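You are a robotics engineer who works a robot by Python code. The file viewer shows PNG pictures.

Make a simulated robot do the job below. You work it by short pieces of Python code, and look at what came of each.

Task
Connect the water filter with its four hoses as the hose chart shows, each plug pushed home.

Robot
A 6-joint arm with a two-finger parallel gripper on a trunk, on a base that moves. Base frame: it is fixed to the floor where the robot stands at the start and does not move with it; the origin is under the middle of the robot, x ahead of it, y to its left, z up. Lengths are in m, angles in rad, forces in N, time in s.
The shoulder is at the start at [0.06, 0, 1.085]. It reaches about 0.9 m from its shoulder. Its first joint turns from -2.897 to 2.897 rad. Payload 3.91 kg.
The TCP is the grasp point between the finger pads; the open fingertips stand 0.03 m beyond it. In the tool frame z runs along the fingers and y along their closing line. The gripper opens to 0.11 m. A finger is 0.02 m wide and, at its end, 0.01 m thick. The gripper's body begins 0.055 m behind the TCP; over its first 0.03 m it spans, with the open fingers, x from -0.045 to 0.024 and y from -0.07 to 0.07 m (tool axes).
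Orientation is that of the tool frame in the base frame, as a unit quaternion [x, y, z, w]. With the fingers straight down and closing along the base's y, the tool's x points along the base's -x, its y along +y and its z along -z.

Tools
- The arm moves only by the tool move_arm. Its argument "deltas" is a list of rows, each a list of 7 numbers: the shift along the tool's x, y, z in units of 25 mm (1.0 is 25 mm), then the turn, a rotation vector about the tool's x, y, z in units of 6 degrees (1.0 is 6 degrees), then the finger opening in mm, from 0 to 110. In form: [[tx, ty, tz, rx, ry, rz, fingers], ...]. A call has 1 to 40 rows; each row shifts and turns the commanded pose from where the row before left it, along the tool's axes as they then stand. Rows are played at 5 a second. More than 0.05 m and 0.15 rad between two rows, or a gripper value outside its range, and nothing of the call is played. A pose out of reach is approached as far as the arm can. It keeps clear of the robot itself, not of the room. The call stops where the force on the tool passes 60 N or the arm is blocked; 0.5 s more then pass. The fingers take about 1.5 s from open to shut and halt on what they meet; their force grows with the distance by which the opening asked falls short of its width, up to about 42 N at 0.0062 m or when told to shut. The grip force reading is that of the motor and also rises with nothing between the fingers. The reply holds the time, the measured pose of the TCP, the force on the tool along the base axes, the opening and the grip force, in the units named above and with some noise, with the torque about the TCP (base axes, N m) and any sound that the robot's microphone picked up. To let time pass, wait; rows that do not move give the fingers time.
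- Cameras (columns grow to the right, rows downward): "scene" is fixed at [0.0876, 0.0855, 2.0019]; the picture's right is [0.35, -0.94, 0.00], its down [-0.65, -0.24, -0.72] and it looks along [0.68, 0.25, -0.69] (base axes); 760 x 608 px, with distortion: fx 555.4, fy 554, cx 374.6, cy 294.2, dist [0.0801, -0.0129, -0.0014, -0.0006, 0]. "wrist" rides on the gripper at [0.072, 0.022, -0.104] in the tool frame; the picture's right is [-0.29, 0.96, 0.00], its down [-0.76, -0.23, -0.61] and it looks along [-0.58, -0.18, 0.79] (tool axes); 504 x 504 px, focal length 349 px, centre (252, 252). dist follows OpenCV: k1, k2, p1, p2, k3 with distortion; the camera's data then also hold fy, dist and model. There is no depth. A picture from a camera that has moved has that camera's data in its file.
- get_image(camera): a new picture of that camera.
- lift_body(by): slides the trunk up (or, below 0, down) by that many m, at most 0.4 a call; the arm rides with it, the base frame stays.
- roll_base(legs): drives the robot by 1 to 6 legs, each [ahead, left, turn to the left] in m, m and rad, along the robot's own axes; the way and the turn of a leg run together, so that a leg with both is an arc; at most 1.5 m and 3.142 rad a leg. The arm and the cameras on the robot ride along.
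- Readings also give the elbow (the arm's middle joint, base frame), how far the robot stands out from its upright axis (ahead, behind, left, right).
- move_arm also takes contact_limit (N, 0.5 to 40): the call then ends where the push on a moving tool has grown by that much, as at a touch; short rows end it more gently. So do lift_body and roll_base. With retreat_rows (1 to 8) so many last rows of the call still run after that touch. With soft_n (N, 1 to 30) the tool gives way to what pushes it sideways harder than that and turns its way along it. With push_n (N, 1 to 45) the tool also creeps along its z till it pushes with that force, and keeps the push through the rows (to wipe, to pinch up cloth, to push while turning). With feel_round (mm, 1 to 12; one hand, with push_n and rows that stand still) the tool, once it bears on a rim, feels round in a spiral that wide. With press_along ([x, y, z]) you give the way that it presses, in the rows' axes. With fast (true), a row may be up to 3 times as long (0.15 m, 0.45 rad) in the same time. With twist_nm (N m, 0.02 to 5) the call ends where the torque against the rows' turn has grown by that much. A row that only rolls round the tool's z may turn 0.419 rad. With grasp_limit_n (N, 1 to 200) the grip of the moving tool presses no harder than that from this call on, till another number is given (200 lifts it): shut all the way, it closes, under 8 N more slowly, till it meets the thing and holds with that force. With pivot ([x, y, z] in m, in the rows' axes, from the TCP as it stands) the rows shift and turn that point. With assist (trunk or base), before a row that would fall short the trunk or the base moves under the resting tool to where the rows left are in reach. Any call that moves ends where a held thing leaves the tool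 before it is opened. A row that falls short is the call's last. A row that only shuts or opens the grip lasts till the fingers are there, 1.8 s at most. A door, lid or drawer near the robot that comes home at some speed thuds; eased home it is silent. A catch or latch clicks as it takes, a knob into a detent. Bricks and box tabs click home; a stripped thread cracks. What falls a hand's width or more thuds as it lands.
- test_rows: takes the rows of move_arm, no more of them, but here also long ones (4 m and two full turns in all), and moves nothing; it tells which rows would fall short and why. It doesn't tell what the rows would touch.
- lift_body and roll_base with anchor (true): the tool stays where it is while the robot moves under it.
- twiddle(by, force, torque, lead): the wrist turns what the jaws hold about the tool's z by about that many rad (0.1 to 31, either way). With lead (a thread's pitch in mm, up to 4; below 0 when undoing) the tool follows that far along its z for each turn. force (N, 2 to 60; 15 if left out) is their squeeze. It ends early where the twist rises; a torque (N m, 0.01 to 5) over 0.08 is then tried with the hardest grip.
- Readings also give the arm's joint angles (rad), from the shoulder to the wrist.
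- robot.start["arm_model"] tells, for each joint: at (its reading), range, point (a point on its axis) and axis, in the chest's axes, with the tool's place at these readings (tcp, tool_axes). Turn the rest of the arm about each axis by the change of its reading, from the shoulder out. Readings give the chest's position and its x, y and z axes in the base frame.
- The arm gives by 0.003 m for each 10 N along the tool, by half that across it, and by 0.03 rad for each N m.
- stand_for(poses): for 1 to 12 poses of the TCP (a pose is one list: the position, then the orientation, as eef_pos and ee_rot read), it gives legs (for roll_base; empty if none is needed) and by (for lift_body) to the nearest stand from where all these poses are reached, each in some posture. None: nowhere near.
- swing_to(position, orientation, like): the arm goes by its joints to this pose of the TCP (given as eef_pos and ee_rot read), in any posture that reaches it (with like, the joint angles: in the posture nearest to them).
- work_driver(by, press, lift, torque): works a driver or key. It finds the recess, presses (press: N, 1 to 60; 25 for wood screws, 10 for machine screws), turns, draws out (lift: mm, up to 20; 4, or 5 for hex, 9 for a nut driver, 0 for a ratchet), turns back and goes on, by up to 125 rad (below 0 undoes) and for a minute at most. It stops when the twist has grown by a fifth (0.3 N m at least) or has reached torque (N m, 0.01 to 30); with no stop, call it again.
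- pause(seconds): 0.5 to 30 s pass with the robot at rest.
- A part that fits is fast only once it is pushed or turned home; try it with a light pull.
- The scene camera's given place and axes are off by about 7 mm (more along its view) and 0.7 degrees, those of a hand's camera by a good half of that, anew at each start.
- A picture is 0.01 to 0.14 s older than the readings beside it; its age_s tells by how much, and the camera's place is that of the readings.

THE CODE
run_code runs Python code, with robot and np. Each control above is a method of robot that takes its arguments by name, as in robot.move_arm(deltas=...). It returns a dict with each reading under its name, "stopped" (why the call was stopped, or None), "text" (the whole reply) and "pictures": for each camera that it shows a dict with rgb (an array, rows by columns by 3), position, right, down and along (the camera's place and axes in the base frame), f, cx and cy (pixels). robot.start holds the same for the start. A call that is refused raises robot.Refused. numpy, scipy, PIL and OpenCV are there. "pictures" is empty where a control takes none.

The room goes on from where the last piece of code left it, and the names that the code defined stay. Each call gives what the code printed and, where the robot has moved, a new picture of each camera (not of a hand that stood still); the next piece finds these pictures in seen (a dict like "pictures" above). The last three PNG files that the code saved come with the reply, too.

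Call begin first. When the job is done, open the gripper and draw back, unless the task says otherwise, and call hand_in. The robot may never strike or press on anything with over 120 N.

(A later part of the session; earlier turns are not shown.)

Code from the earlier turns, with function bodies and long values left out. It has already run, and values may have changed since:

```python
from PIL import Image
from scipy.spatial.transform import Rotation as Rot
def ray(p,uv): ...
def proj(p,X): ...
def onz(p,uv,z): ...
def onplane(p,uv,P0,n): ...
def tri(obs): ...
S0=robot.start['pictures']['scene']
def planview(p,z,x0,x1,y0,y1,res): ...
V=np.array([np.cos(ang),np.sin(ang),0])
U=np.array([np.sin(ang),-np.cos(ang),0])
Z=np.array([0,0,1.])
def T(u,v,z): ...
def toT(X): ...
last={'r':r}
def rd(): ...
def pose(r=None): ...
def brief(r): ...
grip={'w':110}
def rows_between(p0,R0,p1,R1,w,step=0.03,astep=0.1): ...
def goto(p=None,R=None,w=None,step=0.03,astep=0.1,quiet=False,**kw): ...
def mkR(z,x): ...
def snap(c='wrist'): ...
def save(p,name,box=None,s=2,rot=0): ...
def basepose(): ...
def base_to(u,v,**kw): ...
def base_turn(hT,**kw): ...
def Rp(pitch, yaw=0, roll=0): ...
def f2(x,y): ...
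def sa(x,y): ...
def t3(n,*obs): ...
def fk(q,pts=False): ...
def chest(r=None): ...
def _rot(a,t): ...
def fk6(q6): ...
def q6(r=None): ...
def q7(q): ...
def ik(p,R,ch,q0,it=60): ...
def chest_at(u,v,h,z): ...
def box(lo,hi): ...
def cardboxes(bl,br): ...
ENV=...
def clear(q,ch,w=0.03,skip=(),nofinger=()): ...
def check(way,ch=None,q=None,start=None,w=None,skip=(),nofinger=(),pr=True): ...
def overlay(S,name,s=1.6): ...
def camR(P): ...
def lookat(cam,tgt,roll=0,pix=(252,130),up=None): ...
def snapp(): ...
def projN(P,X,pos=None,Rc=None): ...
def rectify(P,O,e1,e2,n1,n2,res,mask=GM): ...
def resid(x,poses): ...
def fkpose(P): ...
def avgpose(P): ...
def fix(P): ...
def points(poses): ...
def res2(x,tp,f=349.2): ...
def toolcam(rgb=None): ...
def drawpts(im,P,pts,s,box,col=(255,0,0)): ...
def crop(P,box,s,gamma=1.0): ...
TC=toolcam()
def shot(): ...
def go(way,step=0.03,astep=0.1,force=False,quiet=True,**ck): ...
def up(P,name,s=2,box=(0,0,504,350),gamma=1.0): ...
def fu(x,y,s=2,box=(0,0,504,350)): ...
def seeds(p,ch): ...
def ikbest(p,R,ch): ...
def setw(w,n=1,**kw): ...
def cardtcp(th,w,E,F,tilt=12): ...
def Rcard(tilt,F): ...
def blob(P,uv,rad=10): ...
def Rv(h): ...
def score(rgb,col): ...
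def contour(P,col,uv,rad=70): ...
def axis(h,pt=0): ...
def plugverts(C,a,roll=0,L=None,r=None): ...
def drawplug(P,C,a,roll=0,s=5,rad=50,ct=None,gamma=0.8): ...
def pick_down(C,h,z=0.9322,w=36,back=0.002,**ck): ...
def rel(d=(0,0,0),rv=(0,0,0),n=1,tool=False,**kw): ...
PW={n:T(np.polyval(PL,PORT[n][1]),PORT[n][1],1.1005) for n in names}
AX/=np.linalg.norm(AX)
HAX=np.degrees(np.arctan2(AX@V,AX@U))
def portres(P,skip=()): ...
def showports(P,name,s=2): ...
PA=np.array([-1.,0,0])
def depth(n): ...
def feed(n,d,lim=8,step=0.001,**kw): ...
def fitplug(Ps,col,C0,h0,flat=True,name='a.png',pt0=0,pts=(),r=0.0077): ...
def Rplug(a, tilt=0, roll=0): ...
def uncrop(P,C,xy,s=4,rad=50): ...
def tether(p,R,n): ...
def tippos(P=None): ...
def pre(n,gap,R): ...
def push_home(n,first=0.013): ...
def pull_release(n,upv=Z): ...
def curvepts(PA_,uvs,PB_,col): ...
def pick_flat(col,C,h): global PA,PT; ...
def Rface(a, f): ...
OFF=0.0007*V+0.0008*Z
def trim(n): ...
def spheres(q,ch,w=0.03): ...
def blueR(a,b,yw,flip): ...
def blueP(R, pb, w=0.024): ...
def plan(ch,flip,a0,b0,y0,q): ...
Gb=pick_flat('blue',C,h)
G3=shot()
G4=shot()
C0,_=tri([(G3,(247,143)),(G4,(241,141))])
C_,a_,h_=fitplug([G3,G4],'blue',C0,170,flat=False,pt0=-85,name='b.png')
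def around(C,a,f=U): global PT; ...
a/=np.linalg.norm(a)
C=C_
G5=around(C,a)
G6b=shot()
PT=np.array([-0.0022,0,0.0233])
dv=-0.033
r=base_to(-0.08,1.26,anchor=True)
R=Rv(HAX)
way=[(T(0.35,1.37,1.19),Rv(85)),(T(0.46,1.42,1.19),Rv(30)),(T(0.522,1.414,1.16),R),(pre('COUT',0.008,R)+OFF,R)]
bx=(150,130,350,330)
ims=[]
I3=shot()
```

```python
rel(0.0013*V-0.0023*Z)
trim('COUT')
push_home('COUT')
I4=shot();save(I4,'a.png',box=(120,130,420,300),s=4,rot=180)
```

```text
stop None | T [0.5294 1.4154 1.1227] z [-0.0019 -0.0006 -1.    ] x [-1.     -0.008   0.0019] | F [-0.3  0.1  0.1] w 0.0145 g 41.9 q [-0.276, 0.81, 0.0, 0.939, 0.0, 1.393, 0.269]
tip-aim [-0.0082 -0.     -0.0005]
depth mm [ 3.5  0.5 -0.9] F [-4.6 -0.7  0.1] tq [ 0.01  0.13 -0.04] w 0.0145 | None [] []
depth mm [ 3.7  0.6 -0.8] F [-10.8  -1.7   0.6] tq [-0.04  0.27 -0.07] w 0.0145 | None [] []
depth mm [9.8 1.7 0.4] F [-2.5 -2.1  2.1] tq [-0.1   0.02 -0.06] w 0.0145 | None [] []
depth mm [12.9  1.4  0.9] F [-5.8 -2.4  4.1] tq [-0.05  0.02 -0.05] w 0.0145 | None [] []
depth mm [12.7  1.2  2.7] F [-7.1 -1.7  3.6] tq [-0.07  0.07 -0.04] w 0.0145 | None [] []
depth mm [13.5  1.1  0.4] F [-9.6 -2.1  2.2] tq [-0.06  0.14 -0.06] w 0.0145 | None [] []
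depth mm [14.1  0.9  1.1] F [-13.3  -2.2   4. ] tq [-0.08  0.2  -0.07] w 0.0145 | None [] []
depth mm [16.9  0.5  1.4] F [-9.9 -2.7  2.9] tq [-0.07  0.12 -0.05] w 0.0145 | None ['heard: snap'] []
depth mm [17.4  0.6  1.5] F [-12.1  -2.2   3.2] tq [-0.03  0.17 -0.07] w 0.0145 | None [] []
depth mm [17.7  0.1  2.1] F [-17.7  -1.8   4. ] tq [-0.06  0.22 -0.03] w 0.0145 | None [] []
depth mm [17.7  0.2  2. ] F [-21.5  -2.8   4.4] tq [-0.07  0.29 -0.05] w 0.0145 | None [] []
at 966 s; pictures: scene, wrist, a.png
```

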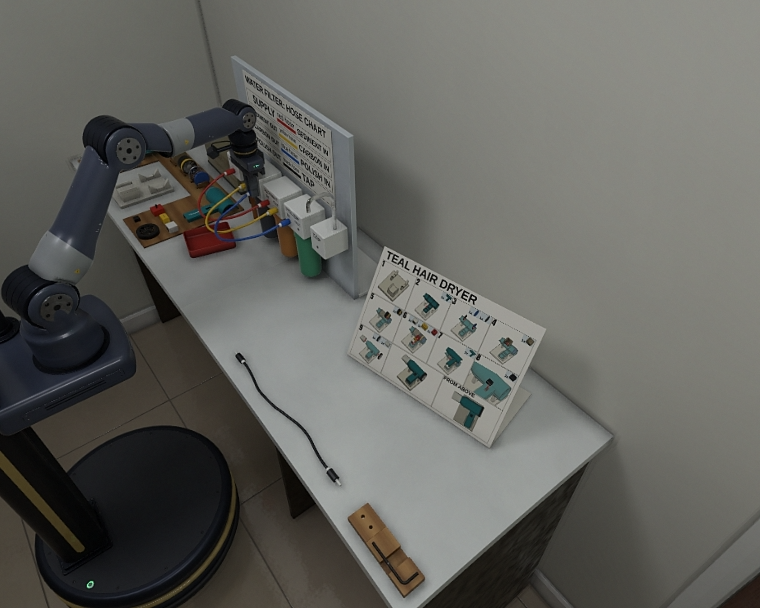

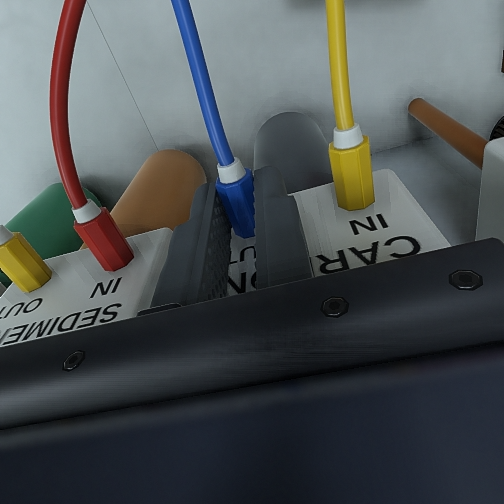

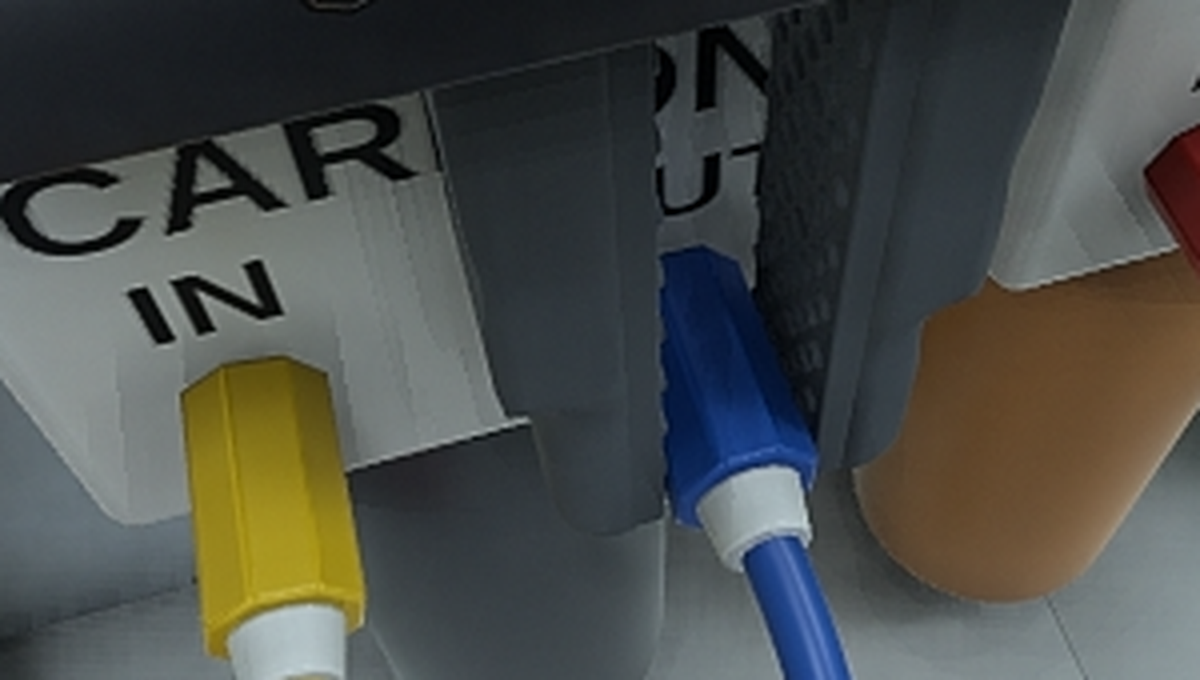

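```python
pull_release('COUT')
go([(T(0.43,1.36,1.26),Rp(80))]);setw(110)
J1=shot();up(J1,'b.png')
go([(T(0.33,1.24,1.24),Rv(20))])
base_to(-0.13,1.02)
C0=onz(S0,(240,357),0.908);print(toT(C0))
go([(C0+T(0,0,0.10),Rv(88))]);G1=shot()
C,a,h=fitplug([G1],'black',C0,88)
```

```text
depth mm [17.7  0.2  2.2] F [-5.1 -1.1  3.5] tq [0.   0.05 0.01] w 0.0145 | None [] []
depth mm [17.8  0.2  2.3] F [-5.2 -1.4  3.4] tq [-0.05  0.08 -0.02] w 0.0145 | None [] []
depth mm [17.7  0.2  2.2] F [-0.  -2.1  2.2] tq [-0.05 -0.08 -0.06] w 0.0145 | None [] []
depth mm [17.7  0.2  2.3] F [ 0.6 -2.6  2.5] tq [-0.07 -0.11 -0.04] w 0.0145 | None [] []
depth mm [17.7  0.2  2.3] F [ 4.6 -1.9  2.1] tq [ 0.01 -0.16 -0.03] w 0.0145 | None [] []
depth mm [17.8  0.2  2.2] F [ 1.  -2.   2.6] tq [-0.02 -0.13 -0.03] w 0.0145 | None [] []
stop None | T [0.5545 1.416  1.1217] z [ 0.0044 -0.0008 -1.    ] x [-1.     -0.0042 -0.0044] | F [-0.3  0.9  0. ] w 0.0324 g 0.0 q [-0.267, 0.885, 0.0, 0.805, -0.002, 1.445, 0.262]
stop None | T [0.5549 1.4155 1.1776] z [ 0.0044 -0.0008 -1.    ] x [-1.     -0.0042 -0.0044] | F [ 0.4 -0.7 -0.4] w 0.0324 g 0.0 q [-0.267, 0.859, 0.0, 0.689, -0.002, 1.588, 0.262]
stop None | T [0.4298 1.3599 1.2619] z [ 0.1702  0.0002 -0.9854] x [-0.9854  0.     -0.1702] | F [ 0.1 -0.9  0.2] w 0.0324 g 0.0 q [-0.237, 0.332, 0.0, 1.258, -0.04, 1.386, 0.243]
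stop None | T [0.4299 1.3598 1.2622] z [ 0.1723  0.0071 -0.985 ] x [-0.985   0.0006 -0.1723] | F [-0.   0.6  0.1] w 0.1099 g 0.1 q [-0.236, 0.33, 0.0, 1.26, -0.037, 1.382, 0.241]
stop None | T [0.3294 1.2395 1.2383] z [ 0.0017 -0.0081 -1.    ] x [-0.941  -0.3385  0.0011] | F [-0.1 -0.3  0.7] w 0.1099 g 0.0 q [0.052, 0.133, 0.0, 1.548, -0.007, 1.459, -0.396]
base [-0.127  1.023 -0.003] None
[0.3023 1.051  0.908 ]
stop None | T [0.3015 1.0508 1.0064] z [-0.002  -0.0035 -1.    ] x [-0.0315 -0.9995  0.0035] | F [-0.  -0.1  0.3] w 0.1099 g 0.0 q [-0.08, 0.527, 0.0, 1.845, -0.002, 0.771, -1.454]
plug black [0.2938 1.0492 0.908 ] head 90.6 pitch 0.0 roll 25 r 0.0071 rms 1.48
at 987 s; pictures: scene, wrist, b.png, a.png
```

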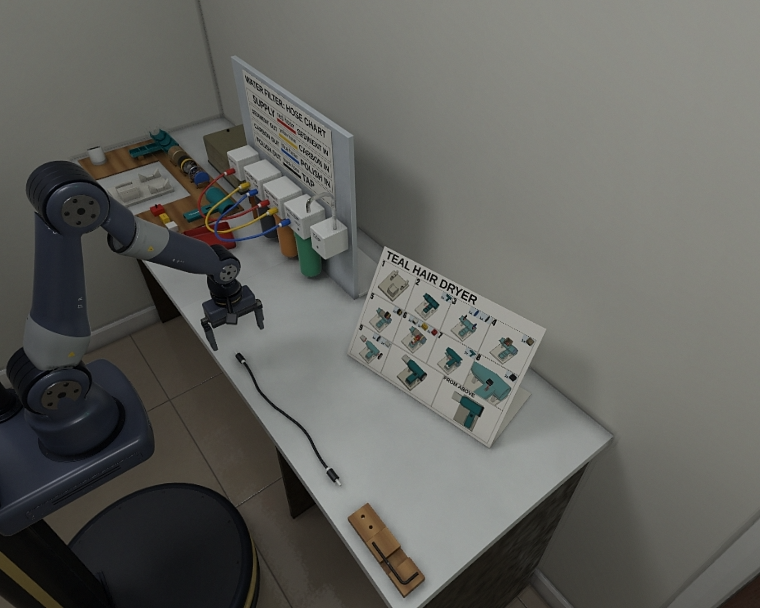

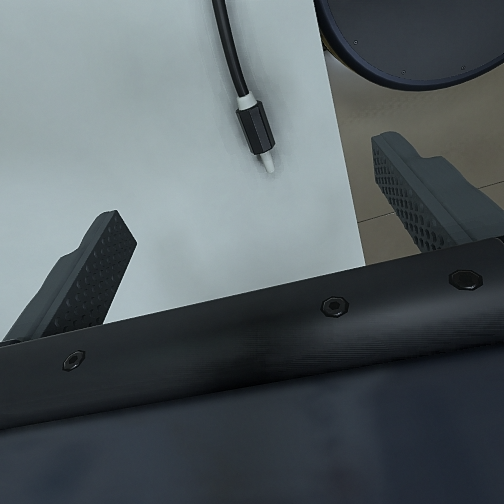

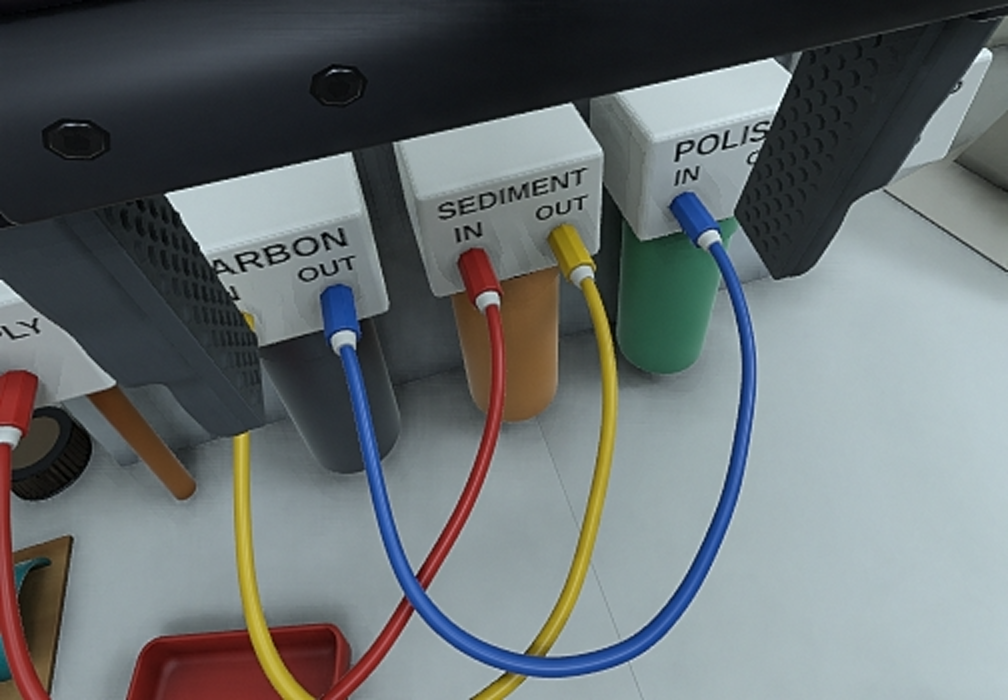

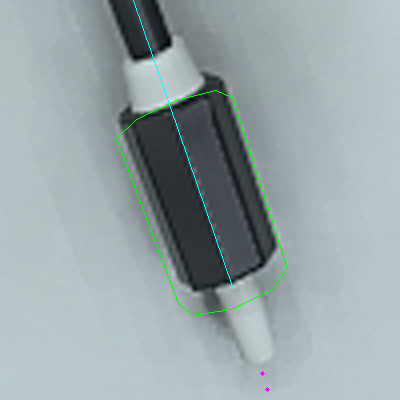

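```python
C=C-0.0027*a
pick_down(C,90.6,z=0.9318)
Gk=shot()
im=np.ascontiguousarray(crop(Gk,(170,110,320,290),4,0.5))
drawpts(im,TC,[np.array([-0.002+0.019,0,0.0236]),np.array([-0.002-0.026,0,0.0236])],4,(170,110,320,290))
im2=np.ascontiguousarray(crop(Gb,(170,110,320,290),4,0.7))
drawpts(im2,TC,[np.array([-0.002+0.019,0,0.0236]),np.array([-0.002-0.026,0,0.0236])],4,(170,110,320,290))
Image.fromarray(np.hstack([im,im2])).save('a.png')
```

```text
stop None | T [0.2931 1.0453 0.9669] z [ 0.0019  0.0035 -1.    ] x [ 0.0097 -0.9999 -0.0035] | F [-0.3  0.6 -0.1] w 0.0543 g 0.1 q [-0.063, 0.611, 0.0, 1.892, 0.009, 0.639, -1.524]
stop None | T [0.2957 1.044  0.9329] z [-0.0018  0.0009 -1.    ] x [ 0.0088 -1.     -0.001 ] | F [ 0.6 -0.1 -0.3] w 0.0354 g 0.1 q [-0.061, 0.709, 0.0, 1.888, 0.007, 0.545, -1.524]
at 990 s; pictures: scene, wrist, a.png
```

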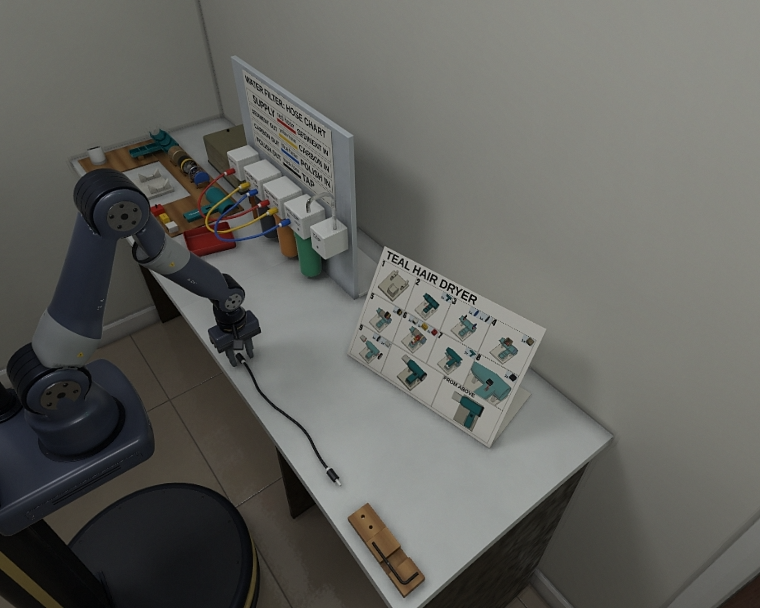

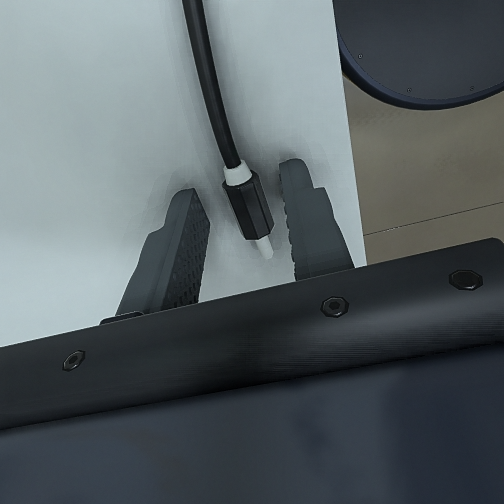

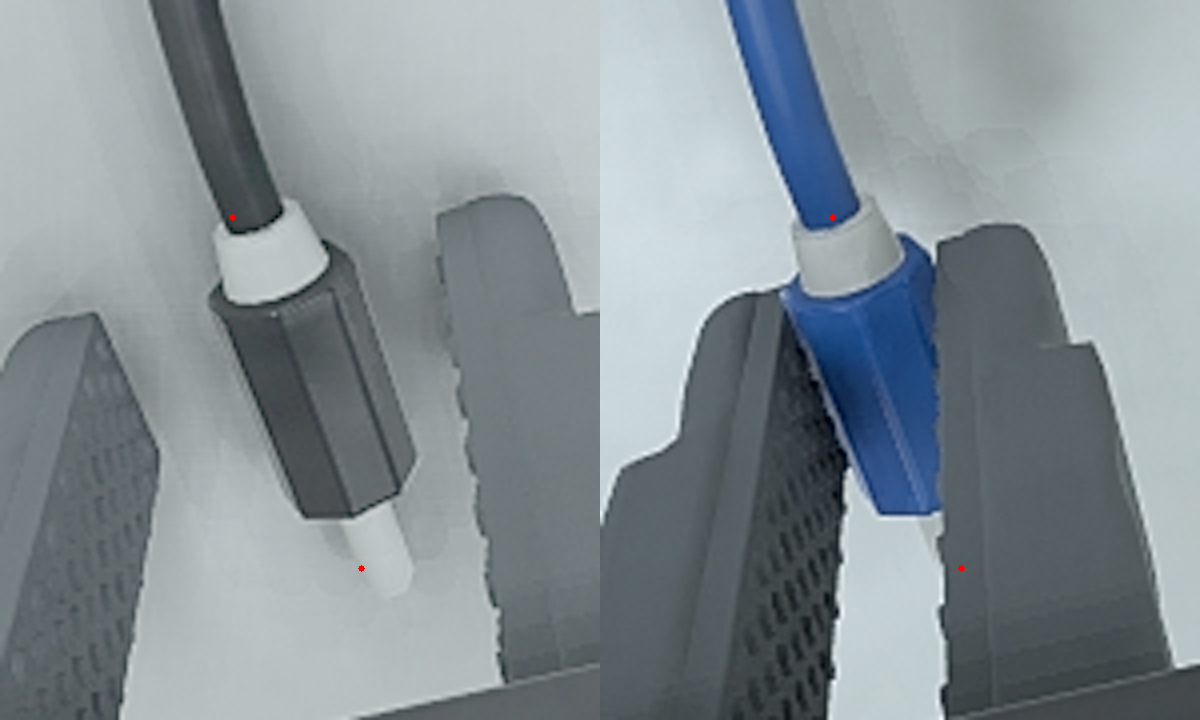

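```python
rel([-0.0008,0.002,0.0008],tool=True)
for w in (24,18,14): robot.move_arm(deltas=[[0,0,0,0,0,0,w]]*2)
setw(0,3);zz=pose()[0][2];Ga=shot();rel([0,0,0.03],n=6);Gk=shot()
Image.fromarray(np.hstack([crop(P,(170,110,320,290),3,0.6) for P in (Ga,Gk,Gb)])).save('a.png')
PT=np.array([-0.002,0,0.0237]);print(zz)
def Rroll(r_): return Rot.from_rotvec(AX*np.radians(r_)).as_matrix()@Rv(HAX)
for r_ in (50,-50): print(r_,toT(Rroll(r_)[:,2]))
RT=Rroll(52)
for bv in (0.9,1.0,1.1):
    ch=chest_at(-0.09,bv,0,1.145);p0=T(0.33,1.09,1.20);q,e=ikbest(p0,Rv(0),ch)
    check([(T(0.40,1.08,1.125),RT),(pre('TAP',0.02,RT),RT),(pre('TAP',-0.018,RT),RT),(pre('TAP',-0.018,RT)-0.055*RT[:,2],RT)],ch=ch,q=q,start=(p0,Rv(0)),w=0.03,nofinger=('blocks',))
```

```text
stop None | T [0.2935 1.0447 0.9312] z [-0.0018  0.0009 -1.    ] x [ 0.0088 -1.     -0.001 ] | F [ 0.3 -0.4 -0.4] w 0.0354 g 0.0 q [-0.065, 0.707, 0.0, 1.897, 0.007, 0.538, -1.518]
stop None | T [0.293  1.0456 0.9316] z [-0.0045  0.0001 -1.    ] x [ 0.007  -1.     -0.0002] | F [-0.2  0.1 -0.2] w 0.0145 g 37.8 q [-0.066, 0.71, 0.0, 1.892, 0.002, 0.543, -1.513]
stop None | T [0.294  1.0439 0.9612] z [-0.0018  0.001  -1.    ] x [ 0.007 -1.    -0.001] | F [-0.2 -0.2 -0.5] w 0.0145 g 37.5 q [-0.066, 0.628, 0.0, 1.894, 0.002, 0.625, -1.515]
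0.9316
50 [-0.005   0.766  -0.6428]
-50 [ 0.005  -0.766  -0.6428]
  -> [0.4   1.08  1.125] err 0.0000 dq 0.07 q5min 1.12 [-0.04  0.58  1.6   1.01  1.19 -0.48] {}
  -> [0.519 1.079 1.115] err 0.0000 dq 0.08 q5min 1.20 [-0.03  0.86  1.13  0.96  1.3  -0.32] {'blocks': (0.024, 'body'), 'tap': (0.032, 'body')}
  -> [0.557 1.079 1.115] err 0.0000 dq 0.10 q5min 1.32 [-0.03  0.96  0.94  0.94  1.35 -0.25] {'board': (0.047, 'body'), 'blocks': (0.021, 'body'), 'tap': (0.032, 'body')}
  -> [0.558 1.036 1.148] err 0.0000 dq 0.03 q5min 1.38 [ 0.04  0.92  0.9   0.91  1.45 -0.23] {'blocks': (0.039, 'body'), 'tap': (0.039, 'body')}
  -> [0.4   1.08  1.125] err 0.0000 dq 0.07 q5min 1.24 [ 0.19  0.59  1.58  0.92  1.35 -0.59] {}
  -> [0.519 1.079 1.115] err 0.0000 dq 0.08 q5min 1.36 [ 0.15  0.88  1.1   0.9   1.44 -0.41] {'blocks': (0.024, 'body'), 'tap': (0.032, 'body')}
  -> [0.557 1.079 1.115] err 0.0000 dq 0.10 q5min 1.46 [ 0.14  0.98  0.91  0.9   1.49 -0.34] {'board': (0.047, 'body'), 'blocks': (0.021, 'body'), 'tap': (0.032, 'body')}
  -> [0.558 1.036 1.148] err 0.0000 dq 0.04 q5min 1.52 [ 0.21  0.96  0.83  0.88  1.6  -0.31] {'blocks': (0.039, 'body'), 'tap': (0.039, 'body')}
  -> [0.4   1.08  1.125] err 0.0000 dq 0.06 q5min 1.33 [ 0.4   0.65  1.47  0.81  1.51 -0.67] {}
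  -> [0.519 1.079 1.115] err 0.0000 dq 0.08 q5min 1.52 [ 0.32  0.94  0.99  0.84  1.59 -0.48] {'blocks': (0.024, 'body'), 'tap': (0.032, 'body')}
  -> [0.557 1.079 1.115] err 0.0000 dq 0.11 q5min 1.62 [ 0.3   1.04  0.79  0.85  1.64 -0.39] {'board': (0.047, 'body'), 'blocks': (0.021, 'body'), 'tap': (0.032, 'body')}
  -> [0.558 1.036 1.148] err 0.0000 dq 0.05 q5min 1.69 [ 0.37  1.06  0.65  0.85  1.77 -0.34] {'blocks': (0.039, 'body'), 'tap': (0.039, 'body')}
at 997 s; pictures: scene, wrist, a.png
```

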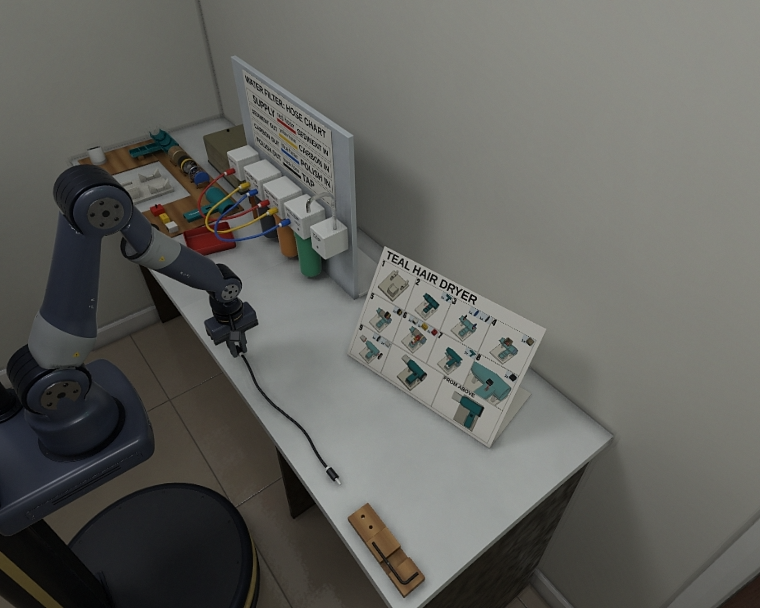

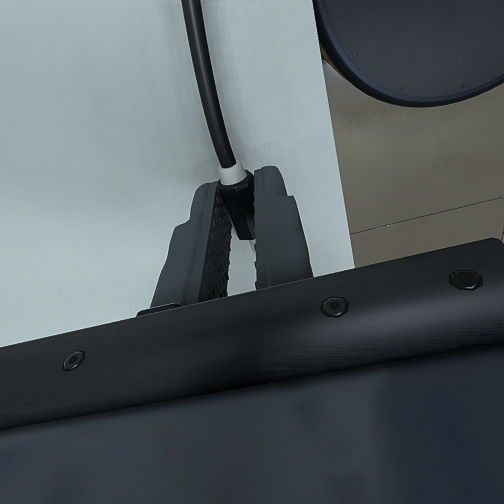

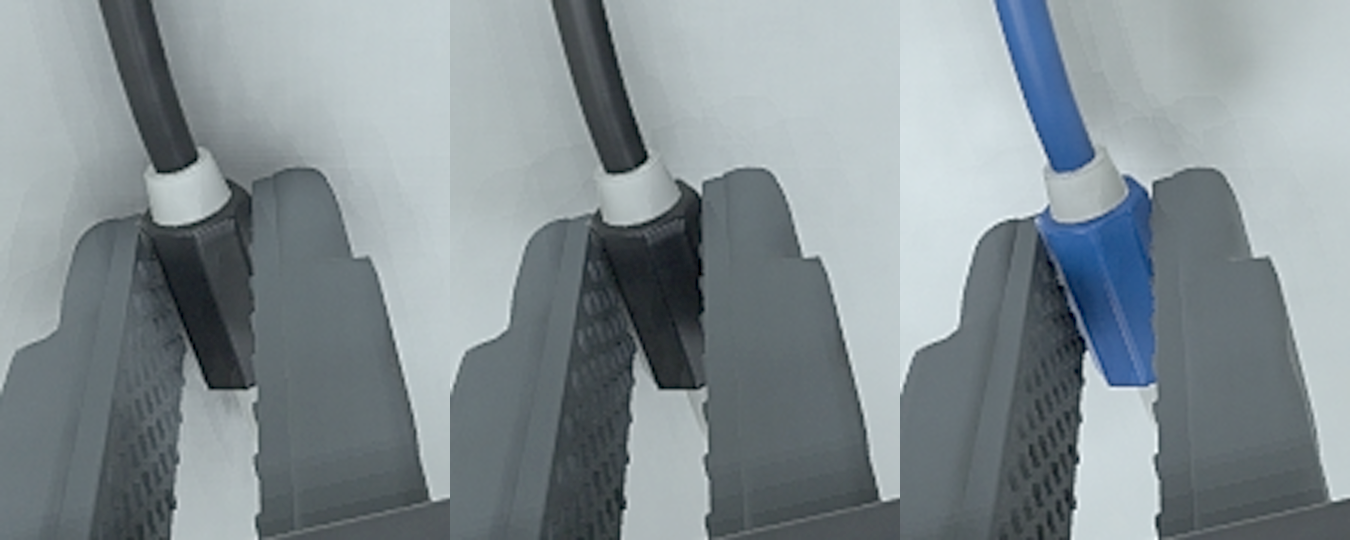

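```python
import inspect
print(OFF,PT,PA,grip)
p,R=pose(); print(toT(p),R,basepose())
S=snap('scene'); P=shot()
save(S['rgb'] if isinstance(S,dict) else S,'s.png')
```

```text
[0.0004 0.0006 0.0008] [-0.002   0.      0.0237] [-1.  0.  0.] {'w': 0}
[0.294  1.0436 0.9615] [[-0.5352 -0.8447 -0.0037]
 [-0.8447  0.5352  0.0025]
 [-0.0002  0.0045 -1.    ]] (np.float64(-0.12726399593788887), np.float64(1.0229334950708775), np.float64(-0.003239916199645254))
at 998 s; pictures: scene, wrist, s.png
```

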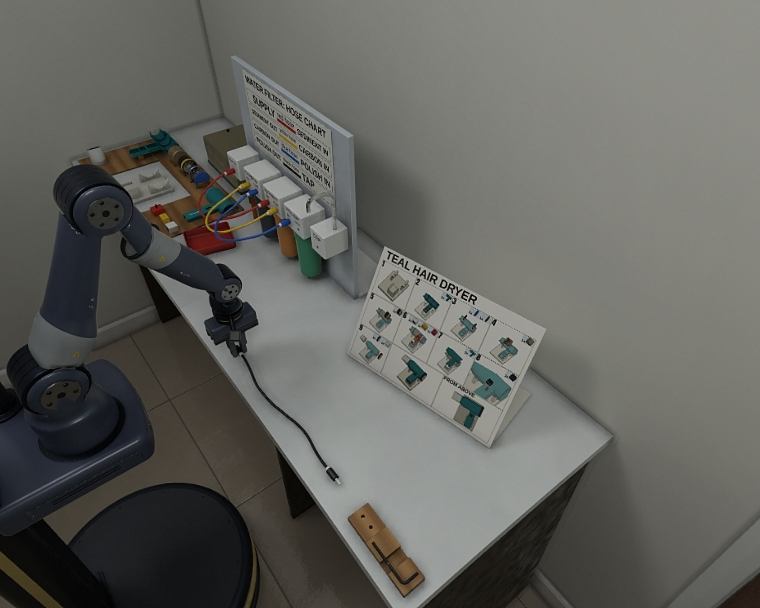

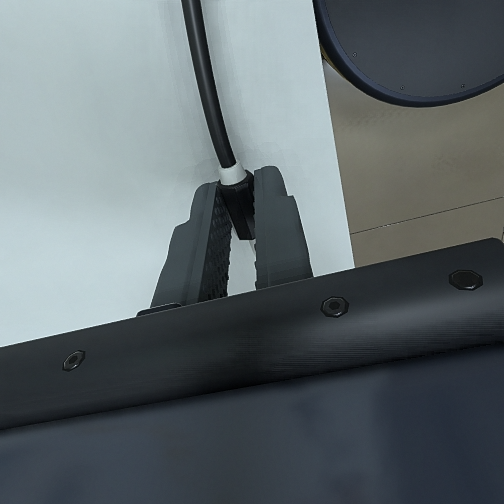

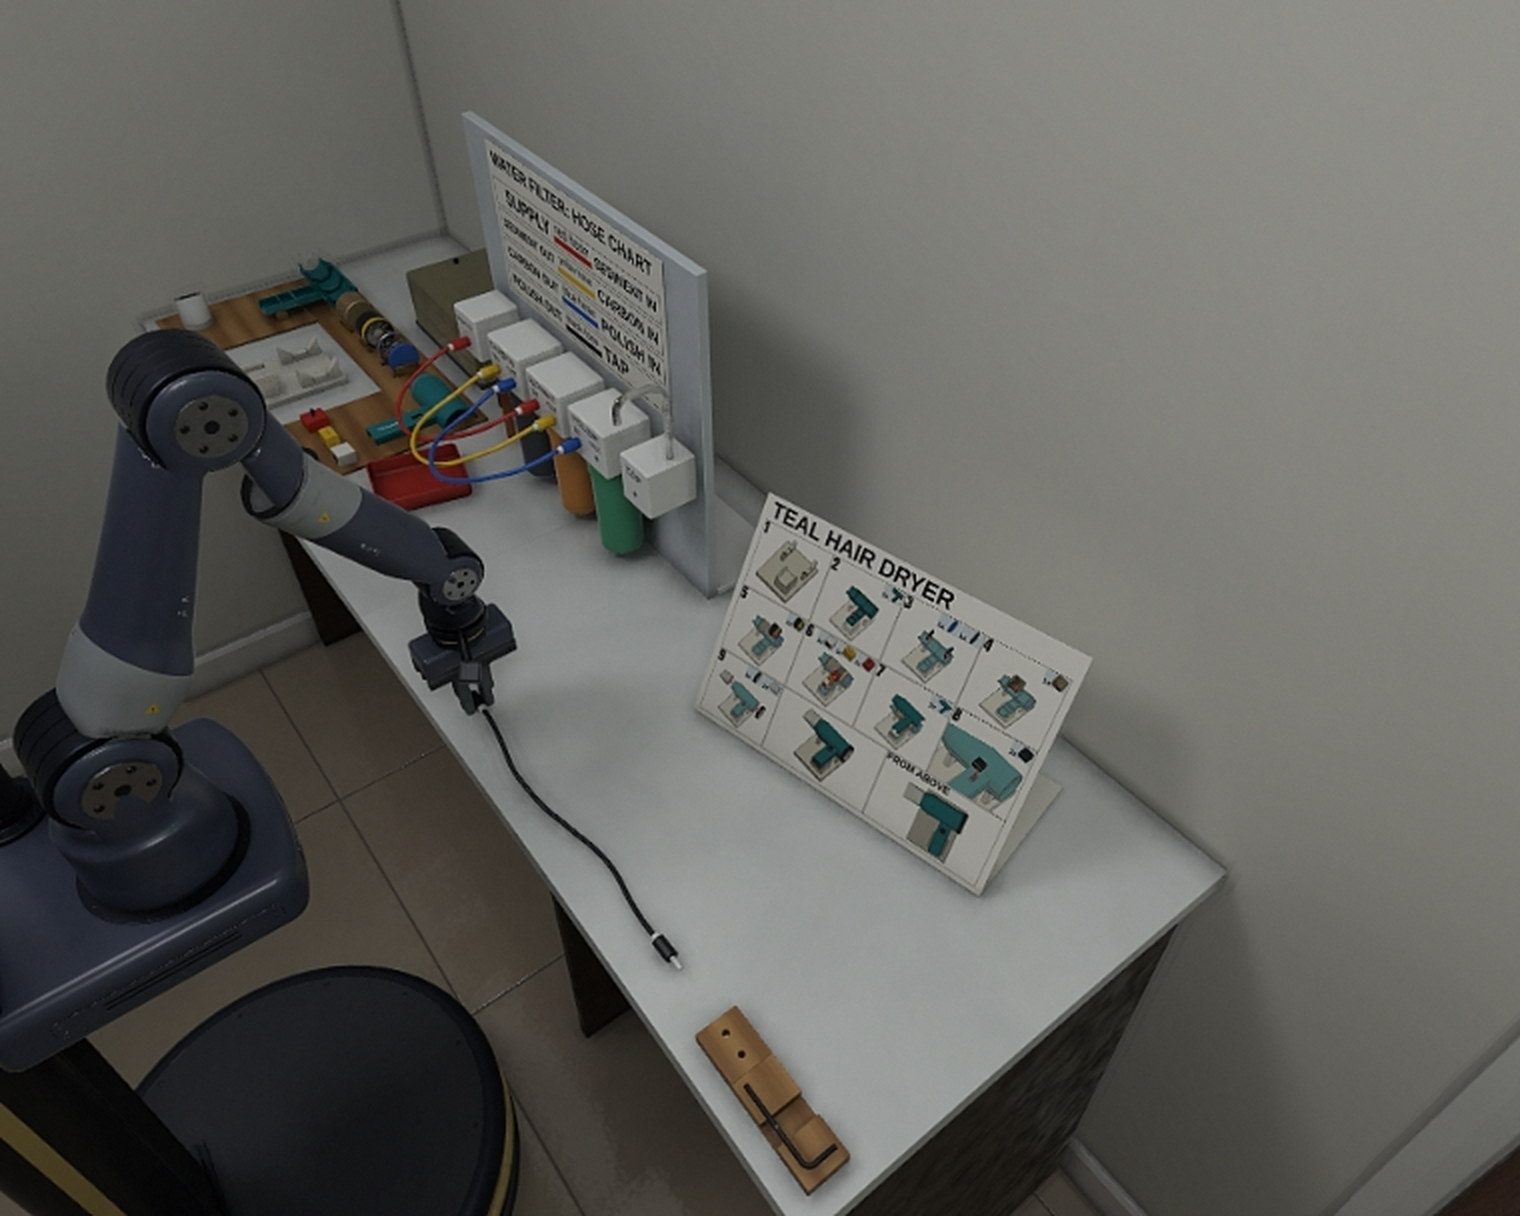

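```python
print(ENV.keys())
way=[(T(0.295,1.02,1.08),Rv(90)),(T(0.30,1.0,1.20),Rv(90)),(T(0.31,1.03,1.33),Rv(80)),(T(0.32,1.08,1.33),Rv(40)),(T(0.32,1.09,1.33),Rv(0)),(T(0.33,1.09,1.20),Rv(0)),(T(0.40,1.08,1.125),RT),(pre('TAP',0.02,RT)+OFF,RT),(pre('TAP',0.008,RT)+OFF,RT),(pre('TAP',-0.018,RT)+OFF,RT)]
print(check(way))
print(toT(RT[:,2]))
```

```text
dict_keys(['table', 'wall', 'board', 'blocks', 'tap', 'card2', 'cart', 'hexblock', 'tray', 'dryer', 'mat'])
  -> [0.295 1.02  1.08 ] err 0.0000 dq 0.05 q5min 0.66 [ 0.    0.35  1.81  0.    0.98 -1.57] {'table': (0.046, 'finger')}
  -> [0.3 1.  1.2] err 0.0000 dq 0.05 q5min 1.03 [ 0.05  0.2   1.59  0.    1.35 -1.62] {}
  -> [0.31 1.03 1.33] err 0.0000 dq 0.06 q5min 1.40 [-0.03  0.19  1.21  0.    1.74 -1.37] {}
  -> [0.32 1.08 1.33] err 0.0000 dq 0.08 q5min 1.74 [-0.15  0.23  1.17  0.    1.74 -0.54] {}
  -> [0.32 1.09 1.33] err 0.0000 dq 0.07 q5min 1.74 [-0.18  0.23  1.16  0.    1.74  0.18] {}
  -> [0.33 1.09 1.2 ] err 0.0000 dq 0.05 q5min 1.37 [-0.18  0.3   1.48  0.    1.37  0.18] {}
  -> [0.4   1.08  1.125] err 0.0000 dq 0.06 q5min 1.29 [ 0.21  0.67  1.43  0.89  1.4  -0.55] {}
  -> [0.519 1.079 1.115] err 0.0000 dq 0.09 q5min 1.41 [ 0.17  0.97  0.91  0.89  1.51 -0.36] {'blocks': (0.023, 'body'), 'tap': (0.031, 'body')}
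  -> [0.531 1.079 1.115] err 0.0000 dq 0.03 q5min 1.52 [ 0.17  1.01  0.85  0.89  1.53 -0.33] {'blocks': (0.021, 'body'), 'tap': (0.031, 'body')}
  -> [0.557 1.08  1.115] err 0.0000 dq 0.08 q5min 1.55 [ 0.16  1.09  0.69  0.89  1.57 -0.27] {'board': (0.047, 'body'), 'blocks': (-0.001, 'finger'), 'tap': (0.031, 'body')}
(False, array([ 0.1623,  1.0916,  0.686 ,  0.8899,  1.5734, -0.2656]))
[-0.0052  0.788  -0.6157]
at 998 s; pictures: none, as the robot has not moved
```

```python
go(way[:5],step=0.02,astep=0.07,nofinger=('table',))
S=snap('scene');Image.fromarray(crop(S,(100,100,450,500),3)).save('s.png')
```

```text
stop None | T [0.3206 1.0922 1.3283] z [-0.0082 -0.0003 -1.    ] x [-1.      0.0022  0.0082] | F [-0.2 -0.8  0.4] w 0.0145 g 38.0 q [-0.175, 0.244, 0.0, 1.15, 0.002, 1.754, 0.178]
at 1011 s; pictures: scene, wrist, s.png
```

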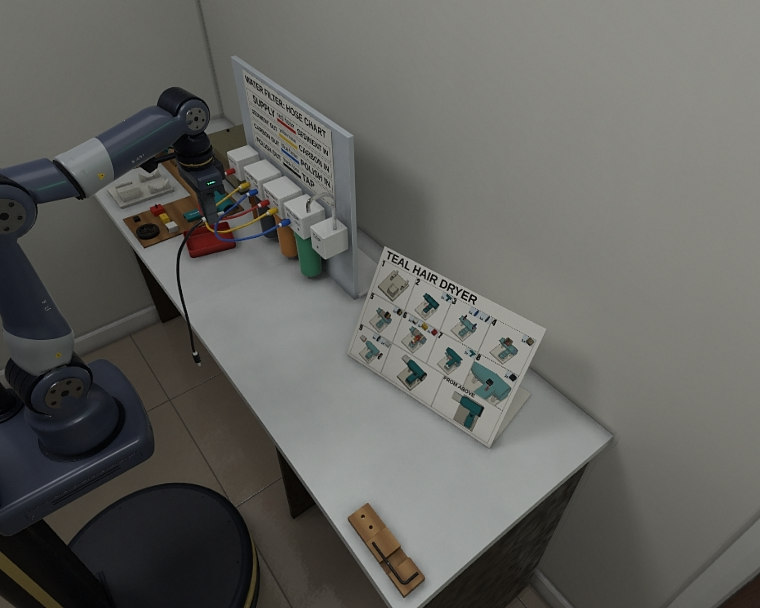

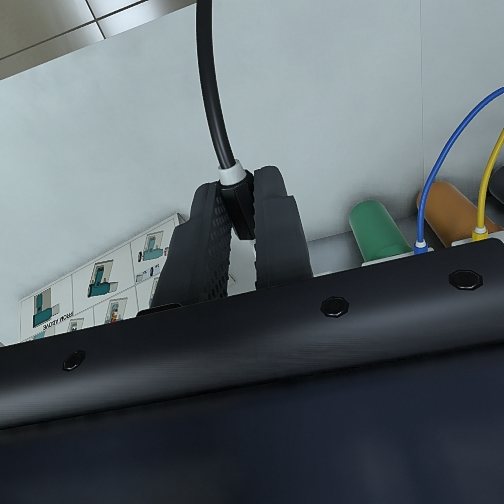

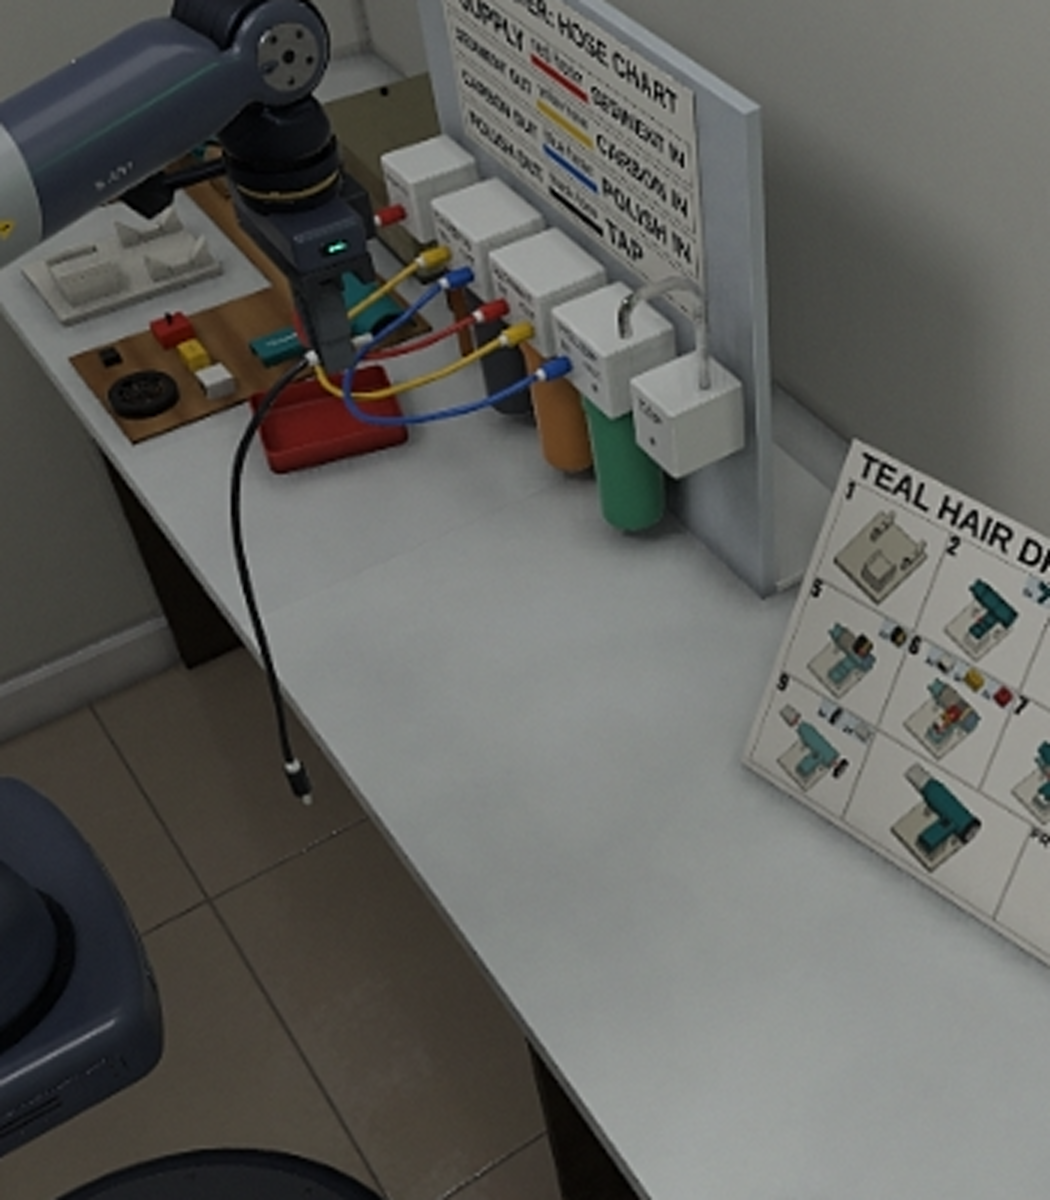

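```python
go(way[5:8],step=0.015,astep=0.06)
I=shot();print(portres(I));print('tip',toT(tippos(I)-PW['TAP']));up(I,'a.png')
S=snap('scene');Image.fromarray(crop(S,(100,100,450,500),3)).save('s.png')
```

```text
stop None | T [0.5224 1.0796 1.116 ] z [-0.0057  0.7921 -0.6104] x [-1.     -0.0072 -0.0001] | F [ 0.5  0.2 -0.7] w 0.0145 g 37.7 q [0.175, 0.981, 0.0, 0.901, 0.897, 1.52, -0.356]
{'CIN': array([-0.0001,  0.0086, -0.0034]), 'POUT': array([ 0.    , -0.0023,  0.0008])}
tip [-0.0176  0.0006  0.0014]
at 1026 s; pictures: scene, wrist, a.png, s.png
```

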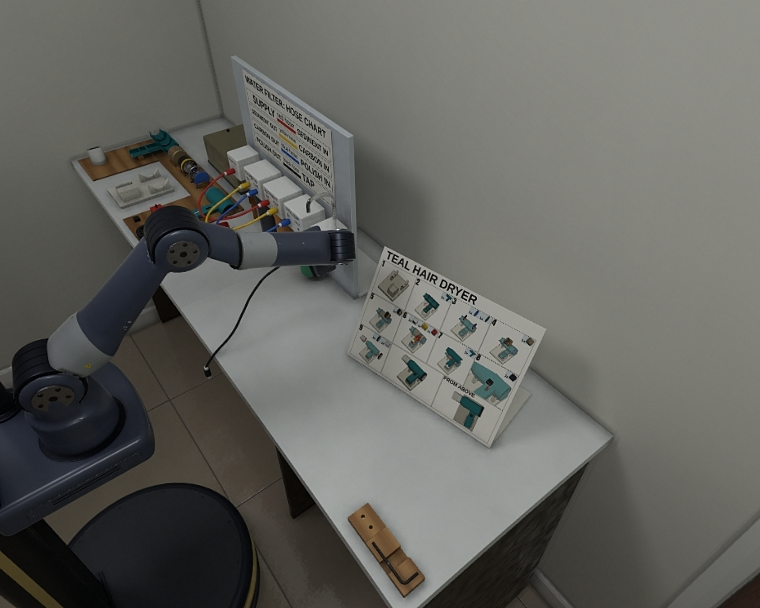

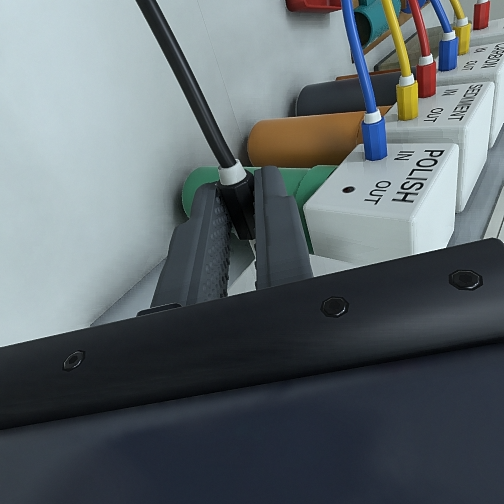

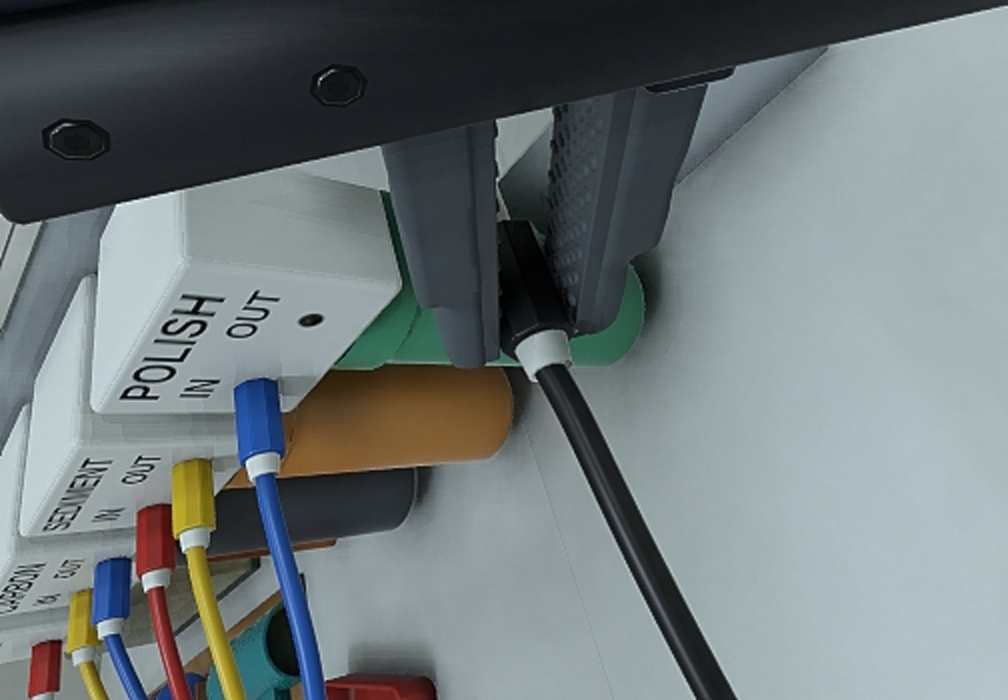

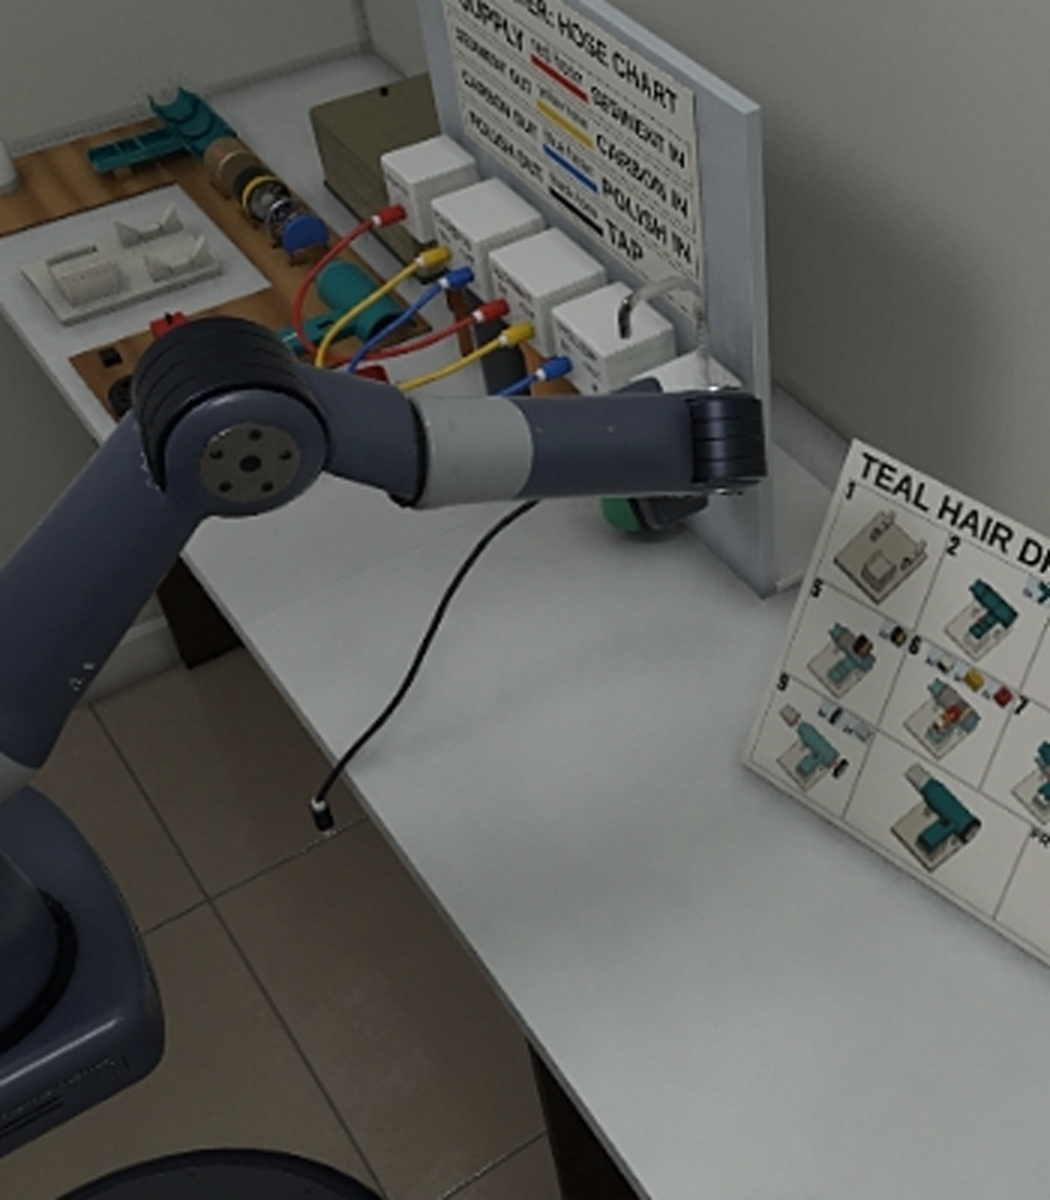

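```python
go(way[8:9],step=0.005)
trim('TAP');I=shot();print(toT(tippos(I)-PW['TAP']),portres(I))
push_home('TAP')
I=shot();up(I,'a.png')
```

```text
stop None | T [0.5301 1.0807 1.1158] z [-0.0092  0.7884 -0.6151] x [-1.     -0.008   0.0047] | F [-1.  -0.7  0.4] w 0.0145 g 37.9 q [0.169, 1.007, 0.0, 0.848, 0.89, 1.534, -0.328]
tip-aim [-0.0093  0.001   0.0001]
stop None | T [0.5299 1.0793 1.1154] z [-0.0092  0.7884 -0.6151] x [-1.     -0.008   0.0047] | F [ 0.  -0.2 -0.7] w 0.0145 g 37.6 q [0.171, 1.005, 0.0, 0.848, 0.89, 1.536, -0.328]
[-0.0097  0.      0.0012] {'POUT': array([ 0.    , -0.0007,  0.0005])}
depth mm [ 4.  -0.6 -0.2] F [ 0.   0.3 -0.3] tq [-0.04  0.   -0.04] w 0.0145 | None [] []
depth mm [ 5.3  0.2 -0.5] F [-1.7 -0.5 -2. ] tq [-0.06  0.03 -0.02] w 0.0145 | None [] []
depth mm [ 8.1  0.  -0.9] F [-5.3 -1.5 -0.1] tq [-0.09  0.04  0.02] w 0.0145 | None [] []
depth mm [12.1  0.5 -0.5] F [-3.4 -1.1 -0.4] tq [-0.06  0.07  0.05] w 0.0145 | None [] []
depth mm [11.9 -0.1 -0.8] F [-6.7 -1.5 -1.2] tq [-0.04  0.09  0.07] w 0.0145 | None [] []
depth mm [13.   1.2 -1.6] F [-9.6 -1.7 -0.9] tq [-0.07  0.15  0.13] w 0.0145 | None [] []
depth mm [15.2 -0.2  0.8] F [-12.4  -1.2  -0.2] tq [-0.04  0.15  0.19] w 0.0145 | None [] []
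depth mm [17.4  1.1 -0.2] F [-10.   -1.1  -0.6] tq [-0.05  0.13  0.15] w 0.0145 | None ['heard: snap'] []
depth mm [19.2  0.3 -0.5] F [-11.8  -1.1  -0.9] tq [-0.04  0.14  0.18] w 0.0145 | None [] []
depth mm [19.3  0.3 -0.5] F [-16.8  -1.3  -1.1] tq [-0.05  0.18  0.19] w 0.0145 | None [] []
depth mm [19.3  0.2 -0.6] F [-22.7  -1.2  -1.5] tq [-0.07  0.22  0.23] w 0.0145 | None [] []
at 1048 s; pictures: scene, wrist, a.png
```

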